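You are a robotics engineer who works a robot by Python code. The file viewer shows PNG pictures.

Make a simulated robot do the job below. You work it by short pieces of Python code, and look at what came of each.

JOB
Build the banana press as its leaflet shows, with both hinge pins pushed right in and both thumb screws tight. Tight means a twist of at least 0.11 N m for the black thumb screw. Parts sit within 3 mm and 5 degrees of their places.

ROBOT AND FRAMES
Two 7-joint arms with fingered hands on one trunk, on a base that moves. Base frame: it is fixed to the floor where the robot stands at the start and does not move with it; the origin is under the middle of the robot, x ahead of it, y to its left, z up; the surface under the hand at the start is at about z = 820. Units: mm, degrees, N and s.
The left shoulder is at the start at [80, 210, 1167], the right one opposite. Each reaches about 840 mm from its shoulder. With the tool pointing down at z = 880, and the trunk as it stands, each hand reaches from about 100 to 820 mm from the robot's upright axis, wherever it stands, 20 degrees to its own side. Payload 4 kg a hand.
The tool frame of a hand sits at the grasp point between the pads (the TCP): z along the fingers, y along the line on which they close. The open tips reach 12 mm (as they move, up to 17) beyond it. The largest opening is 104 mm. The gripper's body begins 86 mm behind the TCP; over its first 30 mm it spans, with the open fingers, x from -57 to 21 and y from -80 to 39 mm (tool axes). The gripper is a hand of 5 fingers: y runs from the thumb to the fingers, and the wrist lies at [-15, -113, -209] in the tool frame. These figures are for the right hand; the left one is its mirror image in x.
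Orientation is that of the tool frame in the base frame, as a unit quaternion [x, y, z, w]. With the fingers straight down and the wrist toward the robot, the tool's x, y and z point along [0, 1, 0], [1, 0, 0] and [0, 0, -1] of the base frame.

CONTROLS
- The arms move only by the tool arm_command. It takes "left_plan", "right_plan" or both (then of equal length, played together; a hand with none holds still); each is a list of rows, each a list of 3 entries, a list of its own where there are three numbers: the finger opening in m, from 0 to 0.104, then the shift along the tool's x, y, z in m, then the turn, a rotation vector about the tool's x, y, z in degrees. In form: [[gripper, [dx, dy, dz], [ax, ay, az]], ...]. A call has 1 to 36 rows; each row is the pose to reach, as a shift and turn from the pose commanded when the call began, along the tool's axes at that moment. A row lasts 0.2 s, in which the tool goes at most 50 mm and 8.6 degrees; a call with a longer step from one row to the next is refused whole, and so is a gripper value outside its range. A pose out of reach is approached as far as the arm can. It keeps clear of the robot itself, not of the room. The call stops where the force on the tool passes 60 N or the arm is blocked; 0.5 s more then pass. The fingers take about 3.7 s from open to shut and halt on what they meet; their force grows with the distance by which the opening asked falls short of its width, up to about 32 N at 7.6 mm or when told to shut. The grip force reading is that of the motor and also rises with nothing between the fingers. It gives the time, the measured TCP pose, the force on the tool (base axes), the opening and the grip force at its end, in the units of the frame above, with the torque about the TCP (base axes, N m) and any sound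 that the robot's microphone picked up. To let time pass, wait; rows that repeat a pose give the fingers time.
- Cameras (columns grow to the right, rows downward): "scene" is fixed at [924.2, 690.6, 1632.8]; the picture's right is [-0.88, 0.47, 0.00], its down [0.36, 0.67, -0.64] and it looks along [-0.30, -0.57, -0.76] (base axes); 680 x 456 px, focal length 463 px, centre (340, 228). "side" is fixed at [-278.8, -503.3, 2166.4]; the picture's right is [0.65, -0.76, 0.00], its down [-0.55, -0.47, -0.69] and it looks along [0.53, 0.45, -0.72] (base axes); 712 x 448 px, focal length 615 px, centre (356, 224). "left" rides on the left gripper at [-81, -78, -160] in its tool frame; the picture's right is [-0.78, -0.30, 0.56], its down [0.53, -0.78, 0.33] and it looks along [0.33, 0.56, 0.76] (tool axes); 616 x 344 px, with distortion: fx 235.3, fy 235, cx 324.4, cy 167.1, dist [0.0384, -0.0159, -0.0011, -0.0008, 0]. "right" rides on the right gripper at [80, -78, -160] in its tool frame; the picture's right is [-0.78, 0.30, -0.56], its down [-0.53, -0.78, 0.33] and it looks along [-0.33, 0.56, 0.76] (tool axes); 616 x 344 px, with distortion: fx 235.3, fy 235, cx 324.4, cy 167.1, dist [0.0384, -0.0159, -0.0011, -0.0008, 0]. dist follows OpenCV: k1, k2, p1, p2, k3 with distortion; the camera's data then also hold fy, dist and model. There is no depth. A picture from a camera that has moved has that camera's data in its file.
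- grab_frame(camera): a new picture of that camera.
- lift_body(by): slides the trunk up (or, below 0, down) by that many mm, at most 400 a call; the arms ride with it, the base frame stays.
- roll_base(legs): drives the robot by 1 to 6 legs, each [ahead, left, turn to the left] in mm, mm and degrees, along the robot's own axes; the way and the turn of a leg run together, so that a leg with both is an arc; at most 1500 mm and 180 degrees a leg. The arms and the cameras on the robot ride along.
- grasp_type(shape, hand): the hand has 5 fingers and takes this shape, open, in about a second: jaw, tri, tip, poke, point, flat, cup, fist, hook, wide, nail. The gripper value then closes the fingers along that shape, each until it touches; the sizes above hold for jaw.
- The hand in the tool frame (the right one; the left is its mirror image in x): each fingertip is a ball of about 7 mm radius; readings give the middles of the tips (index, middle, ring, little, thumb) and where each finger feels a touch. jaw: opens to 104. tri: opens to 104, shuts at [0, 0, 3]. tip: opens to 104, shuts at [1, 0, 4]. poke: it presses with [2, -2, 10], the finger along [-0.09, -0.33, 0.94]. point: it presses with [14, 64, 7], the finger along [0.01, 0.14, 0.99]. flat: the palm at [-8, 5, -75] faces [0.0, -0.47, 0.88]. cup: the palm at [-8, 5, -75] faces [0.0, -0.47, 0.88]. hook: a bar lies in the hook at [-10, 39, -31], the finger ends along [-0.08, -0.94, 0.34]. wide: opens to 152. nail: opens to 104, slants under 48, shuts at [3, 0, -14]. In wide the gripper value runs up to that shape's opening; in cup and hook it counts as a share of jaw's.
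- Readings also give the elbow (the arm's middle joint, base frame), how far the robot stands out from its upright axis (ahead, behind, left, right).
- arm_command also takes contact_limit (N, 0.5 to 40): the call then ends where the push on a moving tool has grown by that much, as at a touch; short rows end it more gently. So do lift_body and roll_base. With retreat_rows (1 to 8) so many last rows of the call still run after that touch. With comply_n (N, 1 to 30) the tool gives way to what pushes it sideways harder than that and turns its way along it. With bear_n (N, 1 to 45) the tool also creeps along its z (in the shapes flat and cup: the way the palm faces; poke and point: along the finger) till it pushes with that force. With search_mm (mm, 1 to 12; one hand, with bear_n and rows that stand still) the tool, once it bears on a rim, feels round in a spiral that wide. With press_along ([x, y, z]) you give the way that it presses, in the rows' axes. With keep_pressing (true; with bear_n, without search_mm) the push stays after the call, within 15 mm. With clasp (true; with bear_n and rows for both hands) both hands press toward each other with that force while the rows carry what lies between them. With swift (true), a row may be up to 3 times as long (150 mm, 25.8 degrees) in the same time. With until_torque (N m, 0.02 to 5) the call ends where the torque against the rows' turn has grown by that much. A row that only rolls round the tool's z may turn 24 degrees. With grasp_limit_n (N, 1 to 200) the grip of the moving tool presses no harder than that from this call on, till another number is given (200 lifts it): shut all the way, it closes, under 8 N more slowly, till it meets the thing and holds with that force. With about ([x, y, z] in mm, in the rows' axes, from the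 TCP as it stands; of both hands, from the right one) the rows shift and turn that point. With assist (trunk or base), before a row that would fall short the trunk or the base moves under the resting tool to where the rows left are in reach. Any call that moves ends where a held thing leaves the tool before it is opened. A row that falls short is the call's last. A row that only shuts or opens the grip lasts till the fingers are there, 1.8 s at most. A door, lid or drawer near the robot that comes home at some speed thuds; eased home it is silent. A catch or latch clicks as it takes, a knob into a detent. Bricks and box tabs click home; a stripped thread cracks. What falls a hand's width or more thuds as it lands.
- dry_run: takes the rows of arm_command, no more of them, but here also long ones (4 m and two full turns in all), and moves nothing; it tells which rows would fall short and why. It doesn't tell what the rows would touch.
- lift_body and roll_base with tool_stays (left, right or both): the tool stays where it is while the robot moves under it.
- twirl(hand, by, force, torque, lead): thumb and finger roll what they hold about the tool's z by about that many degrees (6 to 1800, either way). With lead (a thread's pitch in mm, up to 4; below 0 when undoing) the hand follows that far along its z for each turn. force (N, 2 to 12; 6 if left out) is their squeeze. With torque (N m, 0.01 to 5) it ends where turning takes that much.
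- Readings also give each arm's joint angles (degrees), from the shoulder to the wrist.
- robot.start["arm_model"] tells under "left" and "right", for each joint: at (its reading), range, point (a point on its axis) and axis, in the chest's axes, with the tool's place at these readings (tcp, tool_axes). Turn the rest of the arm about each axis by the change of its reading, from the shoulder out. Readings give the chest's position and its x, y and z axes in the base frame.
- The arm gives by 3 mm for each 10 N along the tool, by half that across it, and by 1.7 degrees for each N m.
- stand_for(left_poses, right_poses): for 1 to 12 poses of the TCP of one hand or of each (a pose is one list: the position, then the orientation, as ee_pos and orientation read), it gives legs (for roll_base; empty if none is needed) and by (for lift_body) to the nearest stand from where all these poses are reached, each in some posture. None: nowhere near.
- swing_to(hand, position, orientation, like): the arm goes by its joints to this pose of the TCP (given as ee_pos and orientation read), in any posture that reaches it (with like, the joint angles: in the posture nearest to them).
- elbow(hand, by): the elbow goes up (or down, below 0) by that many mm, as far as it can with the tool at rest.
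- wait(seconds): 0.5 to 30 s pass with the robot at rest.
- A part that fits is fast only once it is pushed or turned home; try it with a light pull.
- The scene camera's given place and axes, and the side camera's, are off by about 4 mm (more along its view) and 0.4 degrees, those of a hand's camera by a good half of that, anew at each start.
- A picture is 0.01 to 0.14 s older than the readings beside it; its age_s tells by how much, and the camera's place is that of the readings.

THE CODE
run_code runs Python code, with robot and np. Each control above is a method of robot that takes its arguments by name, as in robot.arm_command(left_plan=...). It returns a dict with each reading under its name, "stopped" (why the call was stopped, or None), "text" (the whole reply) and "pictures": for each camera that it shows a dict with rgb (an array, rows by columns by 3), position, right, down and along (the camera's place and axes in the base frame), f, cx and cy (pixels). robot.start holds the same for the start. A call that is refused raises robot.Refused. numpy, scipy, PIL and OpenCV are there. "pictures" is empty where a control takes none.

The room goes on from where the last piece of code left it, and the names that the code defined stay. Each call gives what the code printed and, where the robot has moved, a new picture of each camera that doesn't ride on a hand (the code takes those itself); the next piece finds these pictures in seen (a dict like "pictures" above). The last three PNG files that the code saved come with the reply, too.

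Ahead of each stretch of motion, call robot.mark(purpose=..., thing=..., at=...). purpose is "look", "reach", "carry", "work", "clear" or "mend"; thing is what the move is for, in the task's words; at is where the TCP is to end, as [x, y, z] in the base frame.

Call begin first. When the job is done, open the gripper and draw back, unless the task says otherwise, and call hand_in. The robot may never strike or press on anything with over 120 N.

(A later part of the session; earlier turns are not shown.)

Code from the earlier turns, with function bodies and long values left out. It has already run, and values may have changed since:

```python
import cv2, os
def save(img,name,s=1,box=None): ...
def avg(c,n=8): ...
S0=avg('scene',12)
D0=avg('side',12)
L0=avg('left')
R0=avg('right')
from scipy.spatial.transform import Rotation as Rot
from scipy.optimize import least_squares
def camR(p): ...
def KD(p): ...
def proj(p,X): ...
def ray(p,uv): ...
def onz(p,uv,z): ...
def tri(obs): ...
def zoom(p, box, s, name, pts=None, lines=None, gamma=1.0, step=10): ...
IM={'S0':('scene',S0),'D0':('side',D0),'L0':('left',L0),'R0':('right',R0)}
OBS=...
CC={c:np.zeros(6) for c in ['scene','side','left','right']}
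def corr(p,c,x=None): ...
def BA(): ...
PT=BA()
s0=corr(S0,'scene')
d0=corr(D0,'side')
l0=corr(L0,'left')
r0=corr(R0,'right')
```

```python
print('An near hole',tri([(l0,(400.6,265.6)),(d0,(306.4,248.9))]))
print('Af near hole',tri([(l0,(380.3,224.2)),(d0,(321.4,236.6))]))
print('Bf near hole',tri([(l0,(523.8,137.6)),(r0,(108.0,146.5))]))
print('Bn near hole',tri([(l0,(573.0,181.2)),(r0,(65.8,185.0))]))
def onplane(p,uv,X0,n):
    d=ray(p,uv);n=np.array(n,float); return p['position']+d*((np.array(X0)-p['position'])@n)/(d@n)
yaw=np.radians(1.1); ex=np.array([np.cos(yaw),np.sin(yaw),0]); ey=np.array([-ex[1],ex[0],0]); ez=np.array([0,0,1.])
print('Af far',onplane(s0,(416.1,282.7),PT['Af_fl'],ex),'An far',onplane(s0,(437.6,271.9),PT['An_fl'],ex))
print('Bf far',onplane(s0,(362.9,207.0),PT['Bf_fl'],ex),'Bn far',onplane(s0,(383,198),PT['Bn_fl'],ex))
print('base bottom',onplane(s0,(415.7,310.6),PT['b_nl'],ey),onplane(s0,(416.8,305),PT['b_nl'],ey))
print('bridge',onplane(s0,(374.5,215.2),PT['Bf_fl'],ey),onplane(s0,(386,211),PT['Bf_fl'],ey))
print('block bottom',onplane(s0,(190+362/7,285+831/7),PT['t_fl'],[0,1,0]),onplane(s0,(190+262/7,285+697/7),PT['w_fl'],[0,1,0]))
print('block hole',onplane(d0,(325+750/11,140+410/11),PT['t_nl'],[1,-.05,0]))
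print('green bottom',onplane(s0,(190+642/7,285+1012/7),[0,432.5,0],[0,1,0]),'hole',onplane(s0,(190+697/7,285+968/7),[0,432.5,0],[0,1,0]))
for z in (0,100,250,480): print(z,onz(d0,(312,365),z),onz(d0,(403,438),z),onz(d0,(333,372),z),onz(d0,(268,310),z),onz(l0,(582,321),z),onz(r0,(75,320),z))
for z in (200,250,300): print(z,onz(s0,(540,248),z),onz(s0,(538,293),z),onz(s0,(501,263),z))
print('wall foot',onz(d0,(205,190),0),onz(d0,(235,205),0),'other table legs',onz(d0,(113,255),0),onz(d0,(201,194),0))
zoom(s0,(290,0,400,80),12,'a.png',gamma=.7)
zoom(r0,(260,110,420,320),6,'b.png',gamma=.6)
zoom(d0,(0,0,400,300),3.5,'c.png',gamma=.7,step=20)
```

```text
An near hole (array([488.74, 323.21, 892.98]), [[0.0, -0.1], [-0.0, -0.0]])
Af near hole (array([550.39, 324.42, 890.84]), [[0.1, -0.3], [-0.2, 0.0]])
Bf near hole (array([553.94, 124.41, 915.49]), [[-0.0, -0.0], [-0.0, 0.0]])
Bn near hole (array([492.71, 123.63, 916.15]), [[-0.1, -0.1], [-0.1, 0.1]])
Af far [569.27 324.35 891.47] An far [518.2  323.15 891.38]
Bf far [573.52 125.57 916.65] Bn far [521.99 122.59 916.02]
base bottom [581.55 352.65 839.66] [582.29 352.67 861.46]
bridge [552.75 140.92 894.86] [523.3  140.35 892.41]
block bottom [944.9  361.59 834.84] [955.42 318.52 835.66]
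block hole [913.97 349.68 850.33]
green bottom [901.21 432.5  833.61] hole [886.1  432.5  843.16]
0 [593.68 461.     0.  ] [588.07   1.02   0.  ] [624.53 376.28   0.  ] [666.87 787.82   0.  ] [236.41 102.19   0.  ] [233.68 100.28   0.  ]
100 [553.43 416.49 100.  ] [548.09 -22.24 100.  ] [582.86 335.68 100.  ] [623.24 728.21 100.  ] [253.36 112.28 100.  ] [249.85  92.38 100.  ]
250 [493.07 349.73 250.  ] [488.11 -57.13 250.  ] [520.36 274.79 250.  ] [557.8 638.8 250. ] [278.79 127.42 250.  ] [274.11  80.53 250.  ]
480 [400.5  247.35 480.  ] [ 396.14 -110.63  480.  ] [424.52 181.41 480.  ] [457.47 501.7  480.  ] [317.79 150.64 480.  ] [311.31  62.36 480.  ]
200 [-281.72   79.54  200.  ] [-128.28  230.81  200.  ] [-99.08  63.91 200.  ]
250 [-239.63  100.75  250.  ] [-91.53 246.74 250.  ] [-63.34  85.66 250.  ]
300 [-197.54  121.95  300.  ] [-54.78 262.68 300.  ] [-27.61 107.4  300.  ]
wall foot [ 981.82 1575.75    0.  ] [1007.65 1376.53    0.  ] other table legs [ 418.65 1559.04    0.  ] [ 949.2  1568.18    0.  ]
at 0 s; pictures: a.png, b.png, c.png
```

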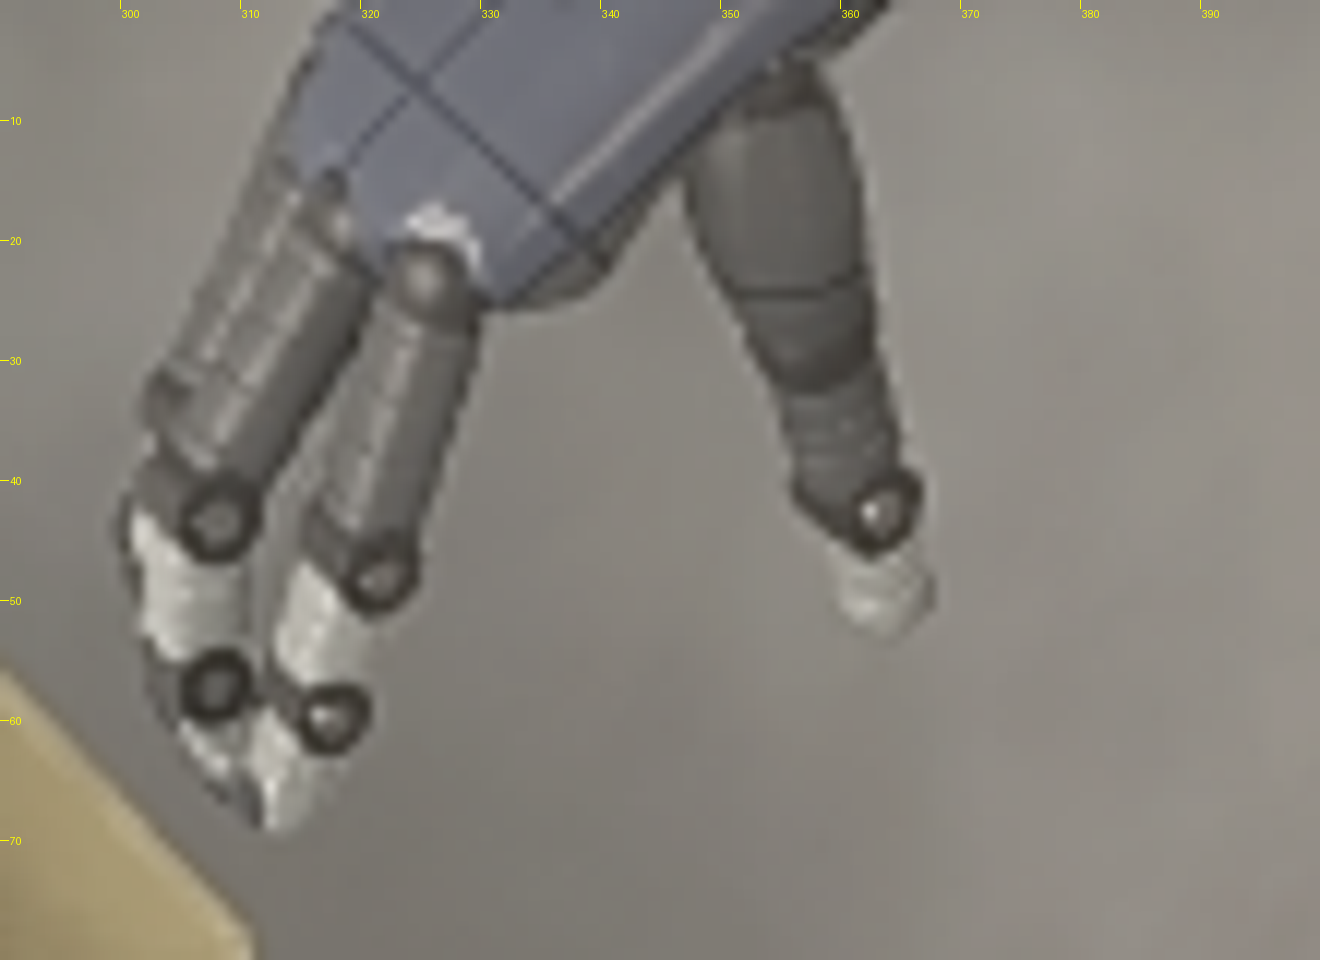

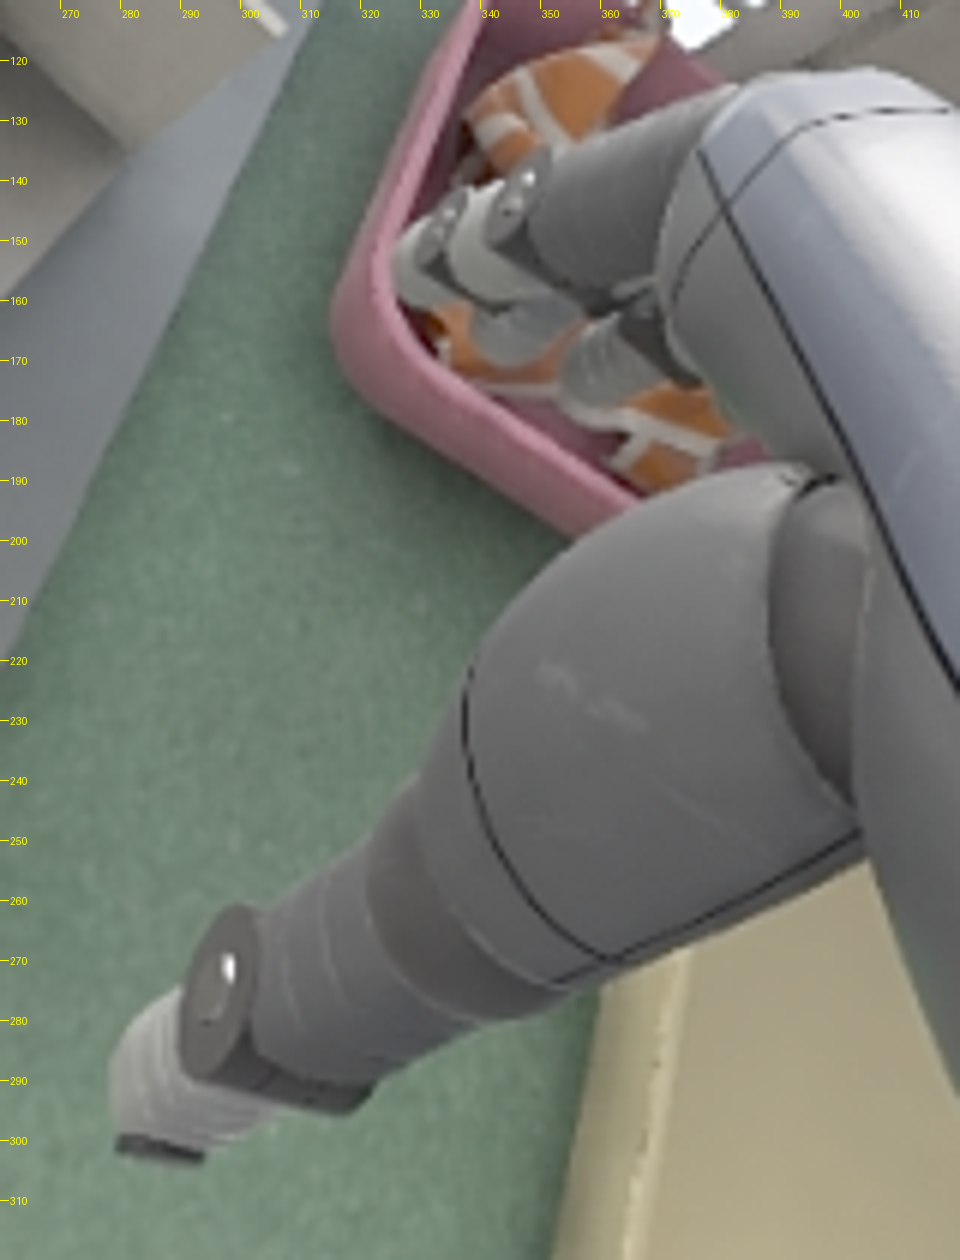

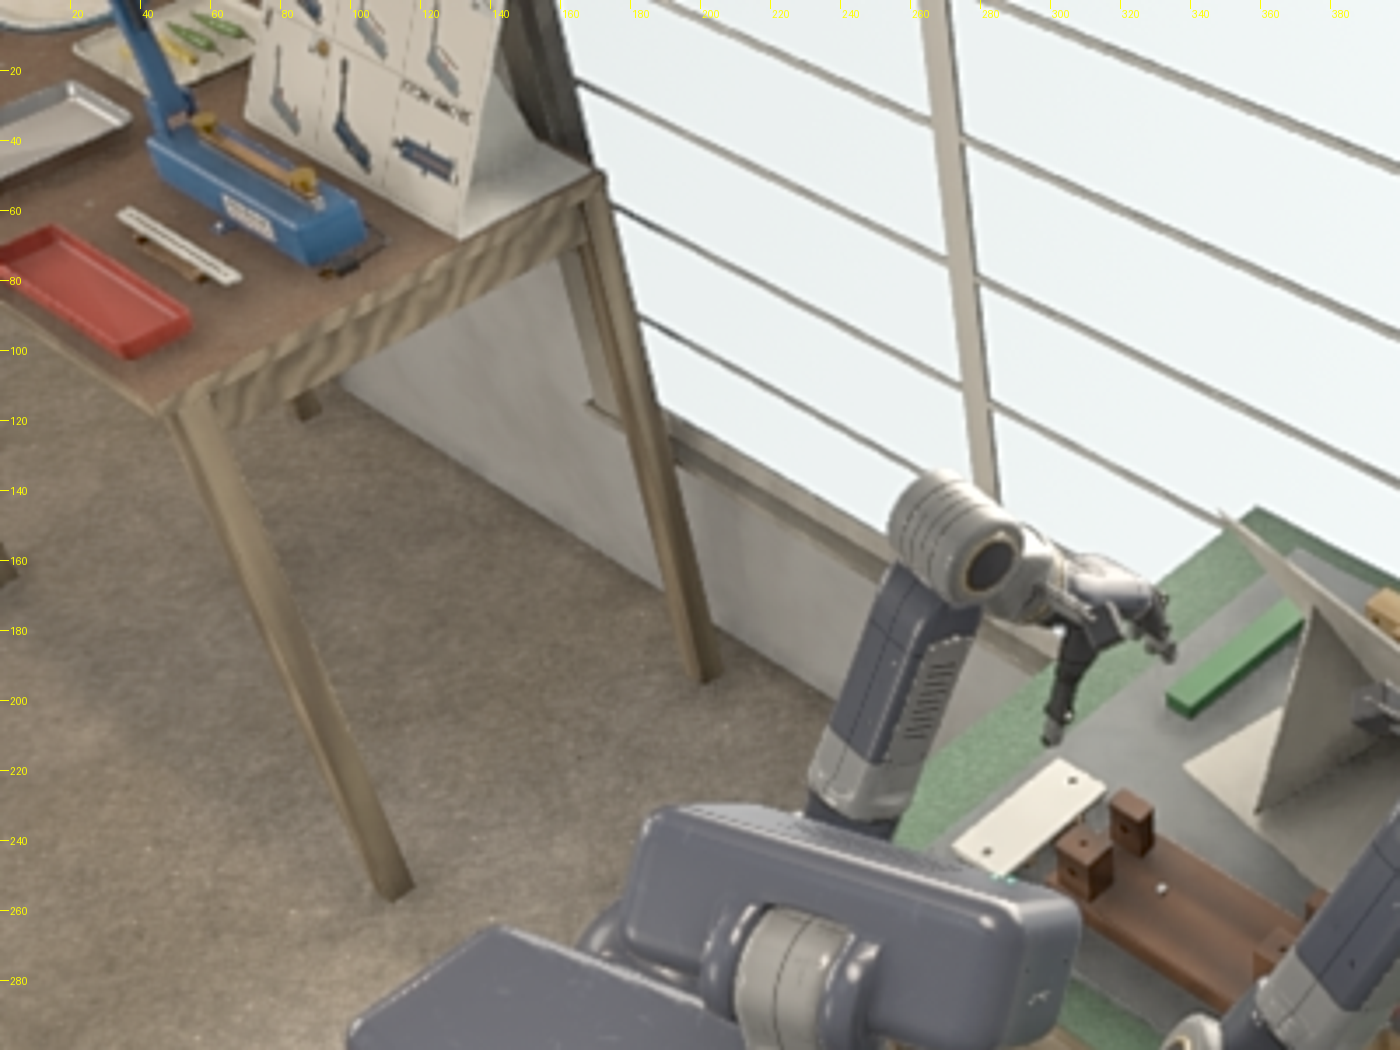

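```python
from scipy.spatial.transform import Slerp, RotationSpline
from scipy.interpolate import PchipInterpolator
ST=dict(robot.start)
def upd(r):
    for k,v in r.items():
        if k!='pictures': ST[k]=v
    return r
def pose(h): return np.array(ST[h+'_ee_pos'],float),Rot.from_quat(ST[h+'_orientation'])
DOWN=Rot.from_matrix(np.array([[0,1,0],[1,0,0],[0,0,-1.]]).T)
def Rz(a): return Rot.from_euler('z',a,degrees=True)
def Rx(a): return Rot.from_euler('x',a,degrees=True)
def Ry(a): return Rot.from_euler('y',a,degrees=True)
G={'left':.104,'right':.104}
def path(h,wps,v=40,w=7,n=None,start=None):
    # wps: list of (pos,Rot,grip); a smooth path through them, eased at both ends
    p0,R0_=pose(h) if start is None else start
    Ps=[p0];Rs=[R0_];gs=[G[h]]
    for p,R,g in wps:
        Ps.append(Ps[-1] if p is None else np.array(p,float));Rs.append(Rs[-1] if R is None else R);gs.append(gs[-1] if g is None else g)
    d=[max(np.linalg.norm(Ps[i+1]-Ps[i])/v,np.degrees((Rs[i].inv()*Rs[i+1]).magnitude())/w,.05) for i in range(len(wps))]
    t=np.r_[0,np.cumsum(d)]
    fp=PchipInterpolator(t,np.array(Ps))
    Q=[Rs[0].as_quat()]
    for R in Rs[1:]:
        q=R.as_quat();Q.append(q if q@Q[-1]>0 else -q)
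    fq=PchipInterpolator(t,np.array(Q))
    m=n or int(np.ceil(t[-1]))+2
    while True:
        vel=np.minimum(1,np.minimum(np.arange(m)+.8,m-np.arange(m)-.4)/2.5); s=np.cumsum(vel)/vel.sum()*t[-1]
        out=[(fp(x),Rot.from_quat(fq(x)),float(np.interp(x,t,gs))) for x in s]
        al=[(p0,R0_,0)]+out
        if all(np.linalg.norm(a[0]-b[0])<49 and np.degrees((a[1].inv()*b[1]).magnitude())<8.4 for a,b in zip(al,al[1:])): return out
        m+=1
def rows(h,pts):
    p0,R0_=pose(h)
    return [[float(g),(R0_.inv().apply(p-p0)/1000).tolist(),np.degrees((R0_.inv()*R).as_rotvec()).tolist()] for p,R,g in pts]
def rep(h):
    p,R=pose(h)
    print(h,'t',ST['time'],'p',p,'y',np.round(R.as_matrix()[:,1],3).tolist(),'z',np.round(R.as_matrix()[:,2],3).tolist(),'F',ST[h+'_wrist_force'],'T',ST[h+'_torque'],'open',ST[h+'_opening'],'gf',ST[h+'_grasp_force'],'stop',ST['stopped'])
def go(h,wps,v=40,w=7,n=None,hold=0,**kw):
    pts=path(h,wps,v,w,n); pts+= [pts[-1]]*hold
    r=upd(robot.arm_command(**{h+'_plan':rows(h,pts)},**kw)); G[h]=pts[-1][2]; rep(h); return r
def dry(h,wps,v=40,w=7):
    r=robot.dry_run(**{h+'_plan':rows(h,path(h,wps,v,w))}); print(r['text']); return r
AM=robot.start['arm_model']
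def FK(h,q):
    m=AM[h];R=np.eye(3);t=np.zeros(3);J=[];A=[]
    for i in range(7):
        a=np.array(m['axis'][i]);a=a/np.linalg.norm(a);p=np.array(m['point'][i])
        J.append(R@p+t);A.append(R@a)
        Ri=cv2.Rodrigues(a*np.radians(q[i]-m['at'][i]))[0]
        t=R@(p-Ri@p)+t;R=R@Ri
    return R@np.array(m['tcp'])+t,R@np.array(m['tool_axes']).T,np.array(J),np.array(A)
def chest(stand=None):
    if stand is None: return np.array(ST['chest position']),np.array(ST['chest axes']).T
    x,y,hd,z=stand; R=Rz(hd).as_matrix(); return np.array([x,y,z])+R@np.array([2.5,1.3,0]),R
def FKw(h,q,stand=None):
    c,C=chest(stand);p,R,J,A=FK(h,q);return C@p+c,C@R,J@C.T+c,A@C.T
def IK(h,p,R,q0,stand=None,reg=0.01,elb=None):
    lo,hi=np.array(AM[h]['range']).T; q0=np.clip(q0,lo+.1,hi-.1);Rm=R.as_matrix()
    def f(q):
        pp,RR,J,A=FKw(h,q,stand)
        r=np.r_[pp-p,cv2.Rodrigues(Rm.T@RR)[0].ravel()*200,reg*(q-q0)]
        return r if elb is None else np.r_[r,.02*(J[3]-elb)]
    s=least_squares(f,q0,bounds=(lo,hi),max_nfev=60); return s.x,np.linalg.norm(s.fun[:6])
LF=np.array([[714.6,366,1096],[643,-47.3,1096],[790.3,-75.4,833],[862.3,337.7,833]])
def dleaf(X):
    X=np.atleast_2d(X);u=LF[1]-LF[0];v=LF[3]-LF[0];d=X-LF[0]
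    a=np.clip(d@u/(u@u),0,1);b=np.clip(d@v/(v@v),0,1)
    return np.linalg.norm(d-a[:,None]*u-b[:,None]*v,axis=1)
def spheres(h,q,stand=None,op=70):
    p,R,J,A=FKw(h,q,stand);sx=1 if h=='right' else -1;S=[]
    seg=lambda a,b,r,nm,n=6:[S.append((a+(b-a)*t,r,nm)) for t in np.linspace(0,1,n)]
    T=lambda x,y,z:p+R@np.array([sx*x,y,z])
    seg(J[1],J[3],48,'upper');seg(J[3]-20*A[3],J[3]+20*A[3],55,'elbow',2);seg(J[3],J[5],45,'fore',10);seg(J[5]-18*A[5],J[5]+18*A[5],50,'wrist',2)
    seg(J[5],J[5]-A[6]*130,42,'cuff');seg(T(-5,-30,-105),T(0,20,-70),25,'palm');seg(T(-35,-30,-105),T(-38,15,-75),23,'palm')
    seg(T(80,-78,-160),T(30,-80,-175),25,'cam',3)
    seg(T(0,-35,-80),T(0,-op/2-7,2),12,'thumb')
    for x in (6,-27): seg(T(x,25,-65),T(x,op/4+35,-30),10,'fing',3);seg(T(x,op/4+35,-30),T(x,op/2+7,3),9,'fing',3)
    return S
def clr(h,q,stand=None,op=70):
    S=spheres(h,q,stand,op);d=dleaf(np.array([s[0] for s in S]))-np.array([s[1] for s in S]);o={}
    for s,x in zip(S,d): o[s[2]]=min(o.get(s[2],1e9),int(x))
    return o
def sim(h,pts,q=None,stand=None,every=3,op=70):
    q=np.array(ST[h+'_joint angles'],float) if q is None else q
    for i,(p,R,g) in enumerate(pts):
        q,e=IK(h,p,R,q,stand)
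        if i%every==0 or i==len(pts)-1:
            c=clr(h,q,stand,op);k=min(c,key=c.get);print(i,np.round(p),'q',np.round(q),'err %.1f'%e,'elb',np.round(FKw(h,q,stand)[2][3]),k,c[k])
    return q
pc=(PT['p_hf']+PT['p_hn'])/2; print(pc, np.degrees(np.arctan2(*(PT['p_hf']-PT['p_hn'])[[1,0]])))
Rp=Rz(-90+1.3)*DOWN
wp=[([536,422,930],Rp,.078),([536,422,850],Rp,.078)]
dry('left',wp); q=sim('left',path('left',wp))
```

```text
[538.74 422.04 847.33] 1.2020193219572275
every row is in reach
left fingertips at the last pose, as now bent (base frame): [[531.0, 363.0, 849.0], [548.0, 363.0, 848.0], [565.0, 362.0, 852.0], [580.0, 365.0, 871.0], [535.0, 480.0, 850.0]]
0 [ 524.  310. 1074.] q [  35.   63.  -20.   96.   35. -115.    4.] err 0.0 elb [ 287.  365. 1012.] fing 115
3 [ 527.  340. 1069.] q [  41.   65.  -17.   85.   50. -112.  -20.] err 0.0 elb [ 276.  387. 1021.] fing 112
6 [ 530.  368. 1056.] q [  45.   69.  -20.   70.   63. -112.  -45.] err 0.0 elb [ 270.  409. 1043.] fing 114
9 [ 533.  391. 1034.] q [  47.   75.  -29.   54.   74. -113.  -66.] err 0.0 elb [ 266.  427. 1071.] palm 121
12 [ 535.  408. 1006.] q [  47.   78.  -37.   42.   80. -113.  -84.] err 0.0 elb [ 268.  433. 1090.] palm 121
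15 [536. 418. 971.] q [  45.   79.  -40.   33.   78. -113.  -98.] err 0.0 elb [ 276.  427. 1092.] palm 131
18 [536. 422. 930.] q [  44.   76.  -41.   29.   77. -111. -104.] err 0.0 elb [ 277.  422. 1080.] palm 149
21 [536. 422. 858.] q [  43.   71.  -43.   24.   74. -104. -111.] err 0.0 elb [ 275.  411. 1055.] wrist 174
22 [536. 422. 850.] q [  43.   71.  -42.   23.   73. -104. -112.] err 0.0 elb [ 276.  409. 1053.] wrist 174
at 0 s; pictures: scene, side
```

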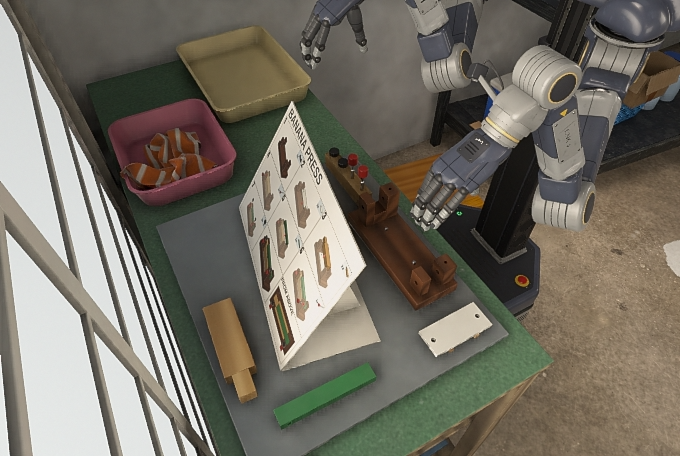

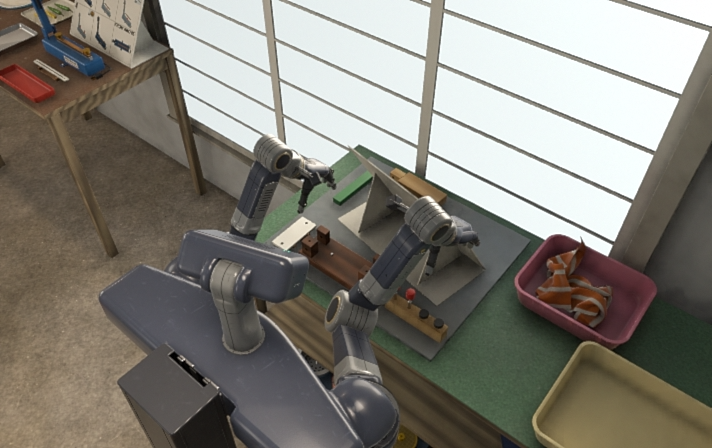

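```python
import itertools,time
def blockpose(roll,pitch,y=262,z=853):
    return np.array([923.8+(y-245)*.049,y,z]),Rz(-2.8)*Ry(pitch)*Rx(-roll)*DOWN
q0=np.array(ST['left_joint angles'],float)
t0=time.time()
for stand in [(110,500,-50,1300),(110,500,-70,1300),(120,600,-60,1300),(150,700,-60,1250),(190,330,-30,1350),(120,450,-30,1250)]:
    for roll,pitch in [(15,0),(25,0),(20,8),(30,5)]:
        p,R=blockpose(roll,pitch);o=[]
        for elb,qq in [([550,800,1200],[50,70,-90,30,0,-40,0]),([550,500,900],[40,60,0,30,0,-50,0]),([550,400,1500],[40,80,-140,30,100,-40,0])]:
            q,e=IK('left',p,R,qq,stand,reg=.001,elb=np.array(elb));c=clr('left',q,stand,75);c.pop('thumb');k=min(c,key=c.get)
            o.append('e%.0f j4 %.0f %s %d'%(e,q[3],k,c[k]))
        print(stand,roll,pitch,np.round(FKw('left',q,stand)[2][5]),o)
print(time.time()-t0)
```

```text
(110, 500, -50, 1300) 15 0 [ 812.  337. 1051.] ['e2 j4 2 fore -20', 'e2 j4 2 fore -29', 'e2 j4 2 fore -20']
(110, 500, -50, 1300) 25 0 [ 816.  369. 1036.] ['e1 j4 7 fore 2', 'e0 j4 7 fore -6', 'e0 j4 7 fore 1']
(110, 500, -50, 1300) 20 8 [ 825.  357. 1059.] ['e14 j4 2 fore 0', 'e14 j4 2 fore -9', 'e14 j4 2 fore 0']
(110, 500, -50, 1300) 30 5 [ 825.  385. 1037.] ['e6 j4 2 fore 15', 'e6 j4 2 fore 9', 'e6 j4 2 fore 15']
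(110, 500, -70, 1300) 15 0 [ 815.  336. 1051.] ['e0 j4 33 fore -6', 'e0 j4 33 fore -29', 'e0 j4 33 fore 0']
(110, 500, -70, 1300) 25 0 [ 816.  369. 1036.] ['e0 j4 33 wrist 0', 'e0 j4 33 fore -12', 'e0 j4 33 fore 10']
(110, 500, -70, 1300) 20 8 [ 843.  352. 1058.] ['e0 j4 22 fore 11', 'e0 j4 22 fore -15', 'e0 j4 22 fore 16']
(110, 500, -70, 1300) 30 5 [ 833.  384. 1036.] ['e0 j4 26 wrist 22', 'e0 j4 26 fore 4', 'e0 j4 26 fore 26']
(120, 600, -60, 1300) 15 0 [ 801.  344. 1051.] ['e12 j4 2 fore -14', 'e12 j4 2 fore -20', 'e12 j4 2 fore -13']
(120, 600, -60, 1300) 25 0 [ 810.  372. 1037.] ['e6 j4 2 wrist -3', 'e6 j4 2 wrist -2', 'e6 j4 2 wrist -2']
(120, 600, -60, 1300) 20 8 [ 817.  363. 1059.] ['e22 j4 2 fore 8', 'e22 j4 2 fore 1', 'e22 j4 2 fore 8']
(120, 600, -60, 1300) 30 5 [ 819.  388. 1037.] ['e11 j4 2 wrist 10', 'e11 j4 2 wrist 11', 'e11 j4 2 wrist 11']
(150, 700, -60, 1250) 15 0 [ 791.  359. 1049.] ['e25 j4 2 wrist -19', 'e25 j4 2 wrist -19', 'e25 j4 2 wrist -19']
(150, 700, -60, 1250) 25 0 [ 802.  380. 1036.] ['e14 j4 2 wrist -14', 'e14 j4 2 wrist -14', 'e14 j4 2 wrist -14']
(150, 700, -60, 1250) 20 8 [ 809.  377. 1055.] ['e31 j4 2 wrist 0', 'e31 j4 2 wrist 1', 'e31 j4 2 wrist 0']
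(150, 700, -60, 1250) 30 5 [ 814.  395. 1035.] ['e17 j4 2 wrist 2', 'e17 j4 2 wrist 3', 'e17 j4 2 wrist 2']
(190, 330, -30, 1350) 15 0 [ 815.  336. 1051.] ['e0 j4 36 fore -4', 'e0 j4 36 fore -33', 'e0 j4 36 wrist 1']
(190, 330, -30, 1350) 25 0 [ 816.  369. 1037.] ['e0 j4 35 wrist 0', 'e0 j4 35 fore -13', 'e0 j4 35 wrist 12']
(190, 330, -30, 1350) 20 8 [ 843.  352. 1058.] ['e0 j4 27 fore 15', 'e0 j4 27 fore -18', 'e0 j4 27 fore 29']
(190, 330, -30, 1350) 30 5 [ 833.  384. 1036.] ['e0 j4 29 wrist 23', 'e0 j4 29 fore 1', 'e0 j4 29 wrist 29']
(120, 450, -30, 1250) 15 0 [ 800.  342. 1050.] ['e12 j4 2 fore -24', 'e12 j4 2 fore -31', 'e12 j4 2 fore -24']
(120, 450, -30, 1250) 25 0 [ 808.  371. 1036.] ['e7 j4 2 fore -2', 'e7 j4 2 fore -7', 'e7 j4 2 fore -4']
(120, 450, -30, 1250) 20 8 [ 811.  362. 1057.] ['e24 j4 2 fore -4', 'e24 j4 2 fore -11', 'e24 j4 2 fore -5']
(120, 450, -30, 1250) 30 5 [ 814.  387. 1036.] ['e14 j4 2 wrist 8', 'e14 j4 2 fore 6', 'e14 j4 2 wrist 8']
2.7139532566070557
at 0 s; pictures: none, as the robot has not moved
```

```python
robot.mark(purpose="reach",thing="white plate",at=[534,422,849])
r=go('left',[([534,422,900],Rp,.078)])
print(r['text'])
L1=avg('left',6); l1=corr(L1,'left')
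pts=[PT[k] for k in PT]
zoom(l1,(0,0,616,344),2.5,'a.png',pts=pts,gamma=.7,step=20)
zoom(l1,(300,20,500,180),7,'b.png',pts=pts,gamma=.6)
```

```text
left t 3.5 p [535.7 423.3 901.8] y [0.026, -1.0, 0.002] z [0.002, -0.002, -1.0] F [-0.6, -0.3, -0.3] T [0.07, 0.0, 0.03] open 79.8 gf 0.1 stop None
time: 3.5
left_ee_pos: [535.7, 423.3, 901.8]
left_orientation: [1.0, 0.013, 0.001, 0.001]
left_wrist_force: [-0.6, -0.3, -0.3]
left_torque: [0.07, 0.0, 0.03]
left_opening: 79.8
left_grasp_force: 0.1
left_shape: jaw
left_fingertips: [[-6.2, 45.2, 3.5], [11.0, 46.3, 3.5], [27.3, 47.2, -0.5], [42.0, 44.7, -13.4], [-0.4, -46.5, 2.8]]
left_joint angles: [43.5, 72.0, -34.3, 30.1, 68.4, -110.8, -106.7]
left_elbow: [273.1, 414.2, 1061.8]
right_ee_pos: [521.4, -82.5, 1143.2]
right_orientation: [0.707, 0.707, -0.001, 0.0]
right_wrist_force: [-0.2, -0.2, 0.2]
right_torque: [-0.01, -0.01, 0.01]
right_opening: 103.6
right_grasp_force: 0.1
right_shape: jaw
right_fingertips: [[6.3, 58.2, 2.9], [-11.5, 59.1, 4.3], [-27.3, 59.4, 0.3], [-43.0, 56.4, -18.6], [0.0, -58.4, 1.7]]
right_joint angles: [-41.8, 78.8, 28.6, 91.3, -49.5, -115.5, -16.6]
right_elbow: [287.5, -10.4, 1092.0]
left joints allow a turn about the tool's z of: [20.0, -250.0]
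trunk travel left (down, up): [-542.0, 298.0]
robot x, y, heading: [1.1, 1.2, -0.1]
stands out: [598.0, 270.0, 594.0, 299.0]
chest position: [3.8, 3.0, 1166.3]
chest axes: [[1.0, 0.0, -0.0031], [0.0, 1.0, -0.0016], [0.0031, 0.0016, 1.0]]
at 4 s; pictures: scene, side, a.png, b.png
```

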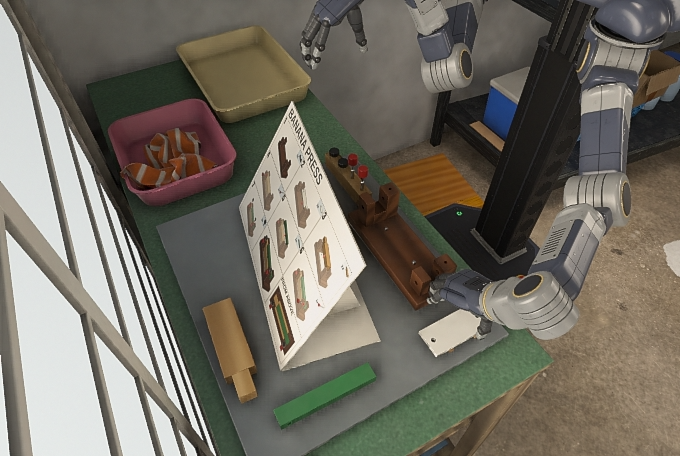

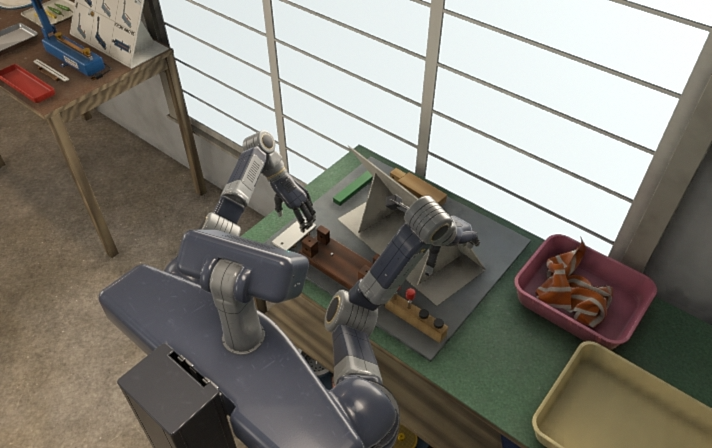

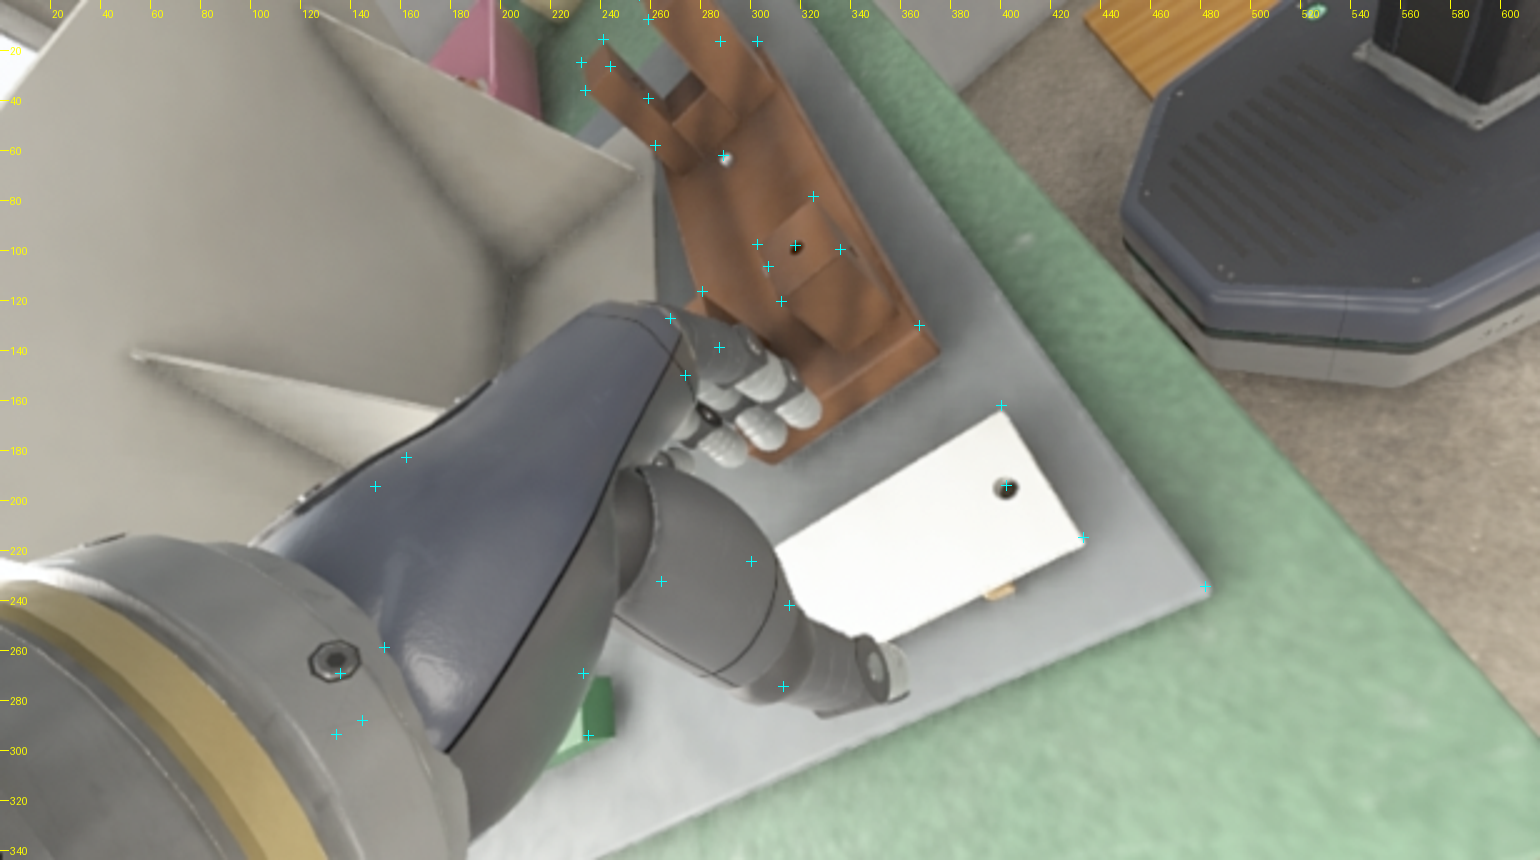

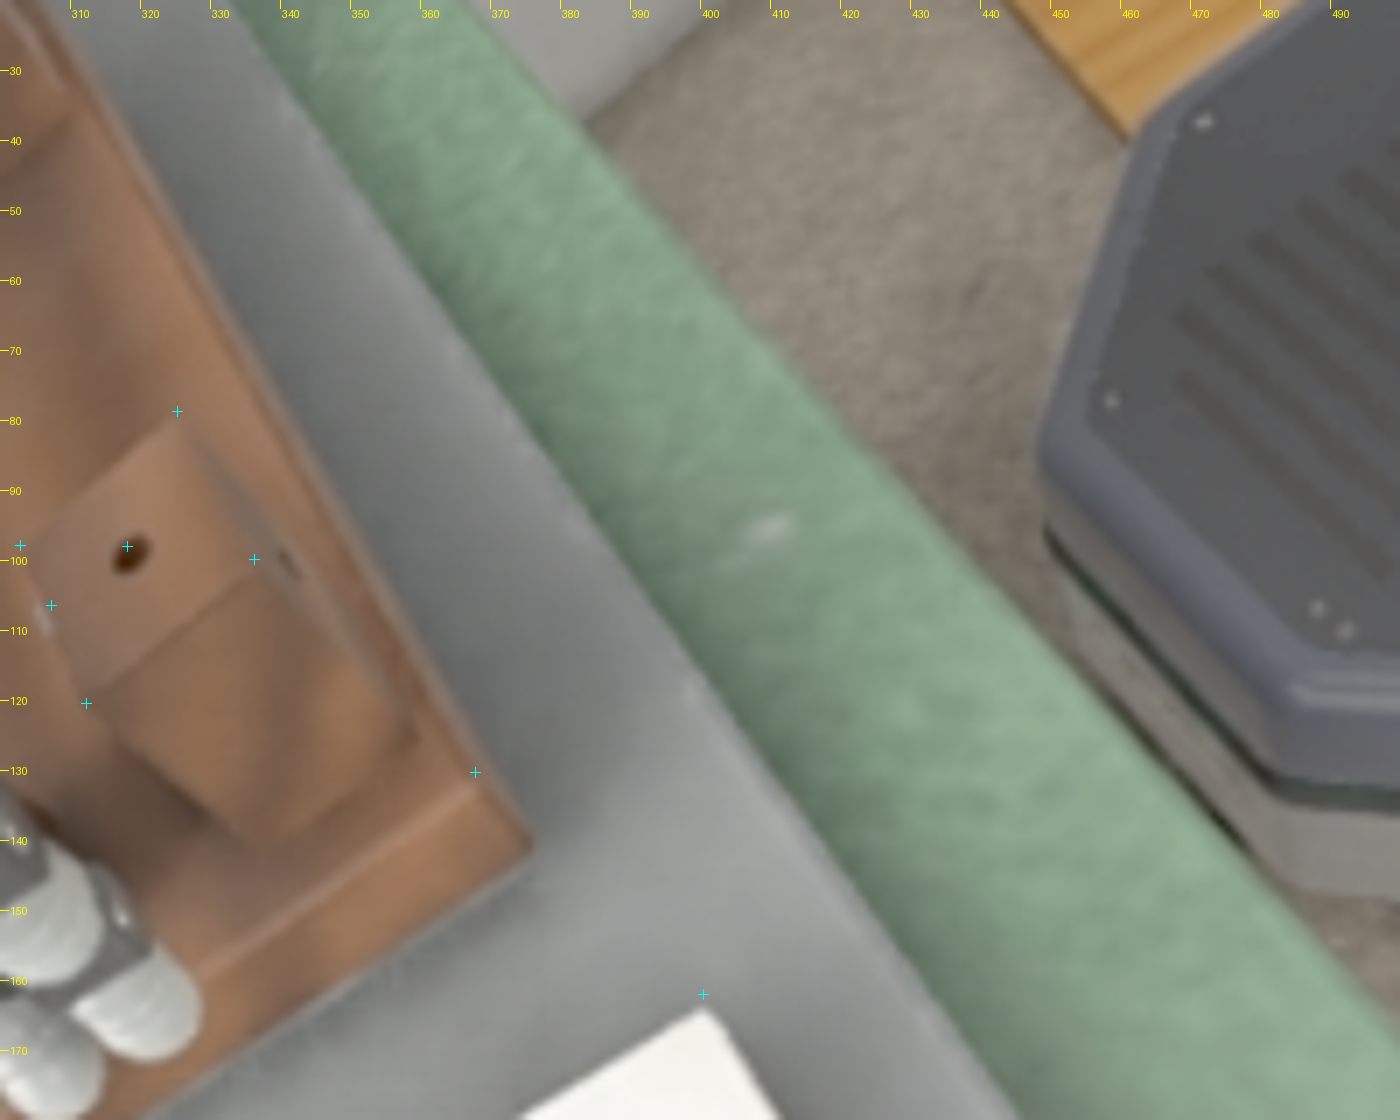

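```python
zoom(l1,(360,150,500,260),10,'a.png',gamma=4)
zoom(l1,(220,0,340,100),12,'b.png',gamma=.8)
zoom(l1,(200,250,280,320),12,'c.png',gamma=1)
```

```text
at 4 s; pictures: a.png, b.png, c.png
```

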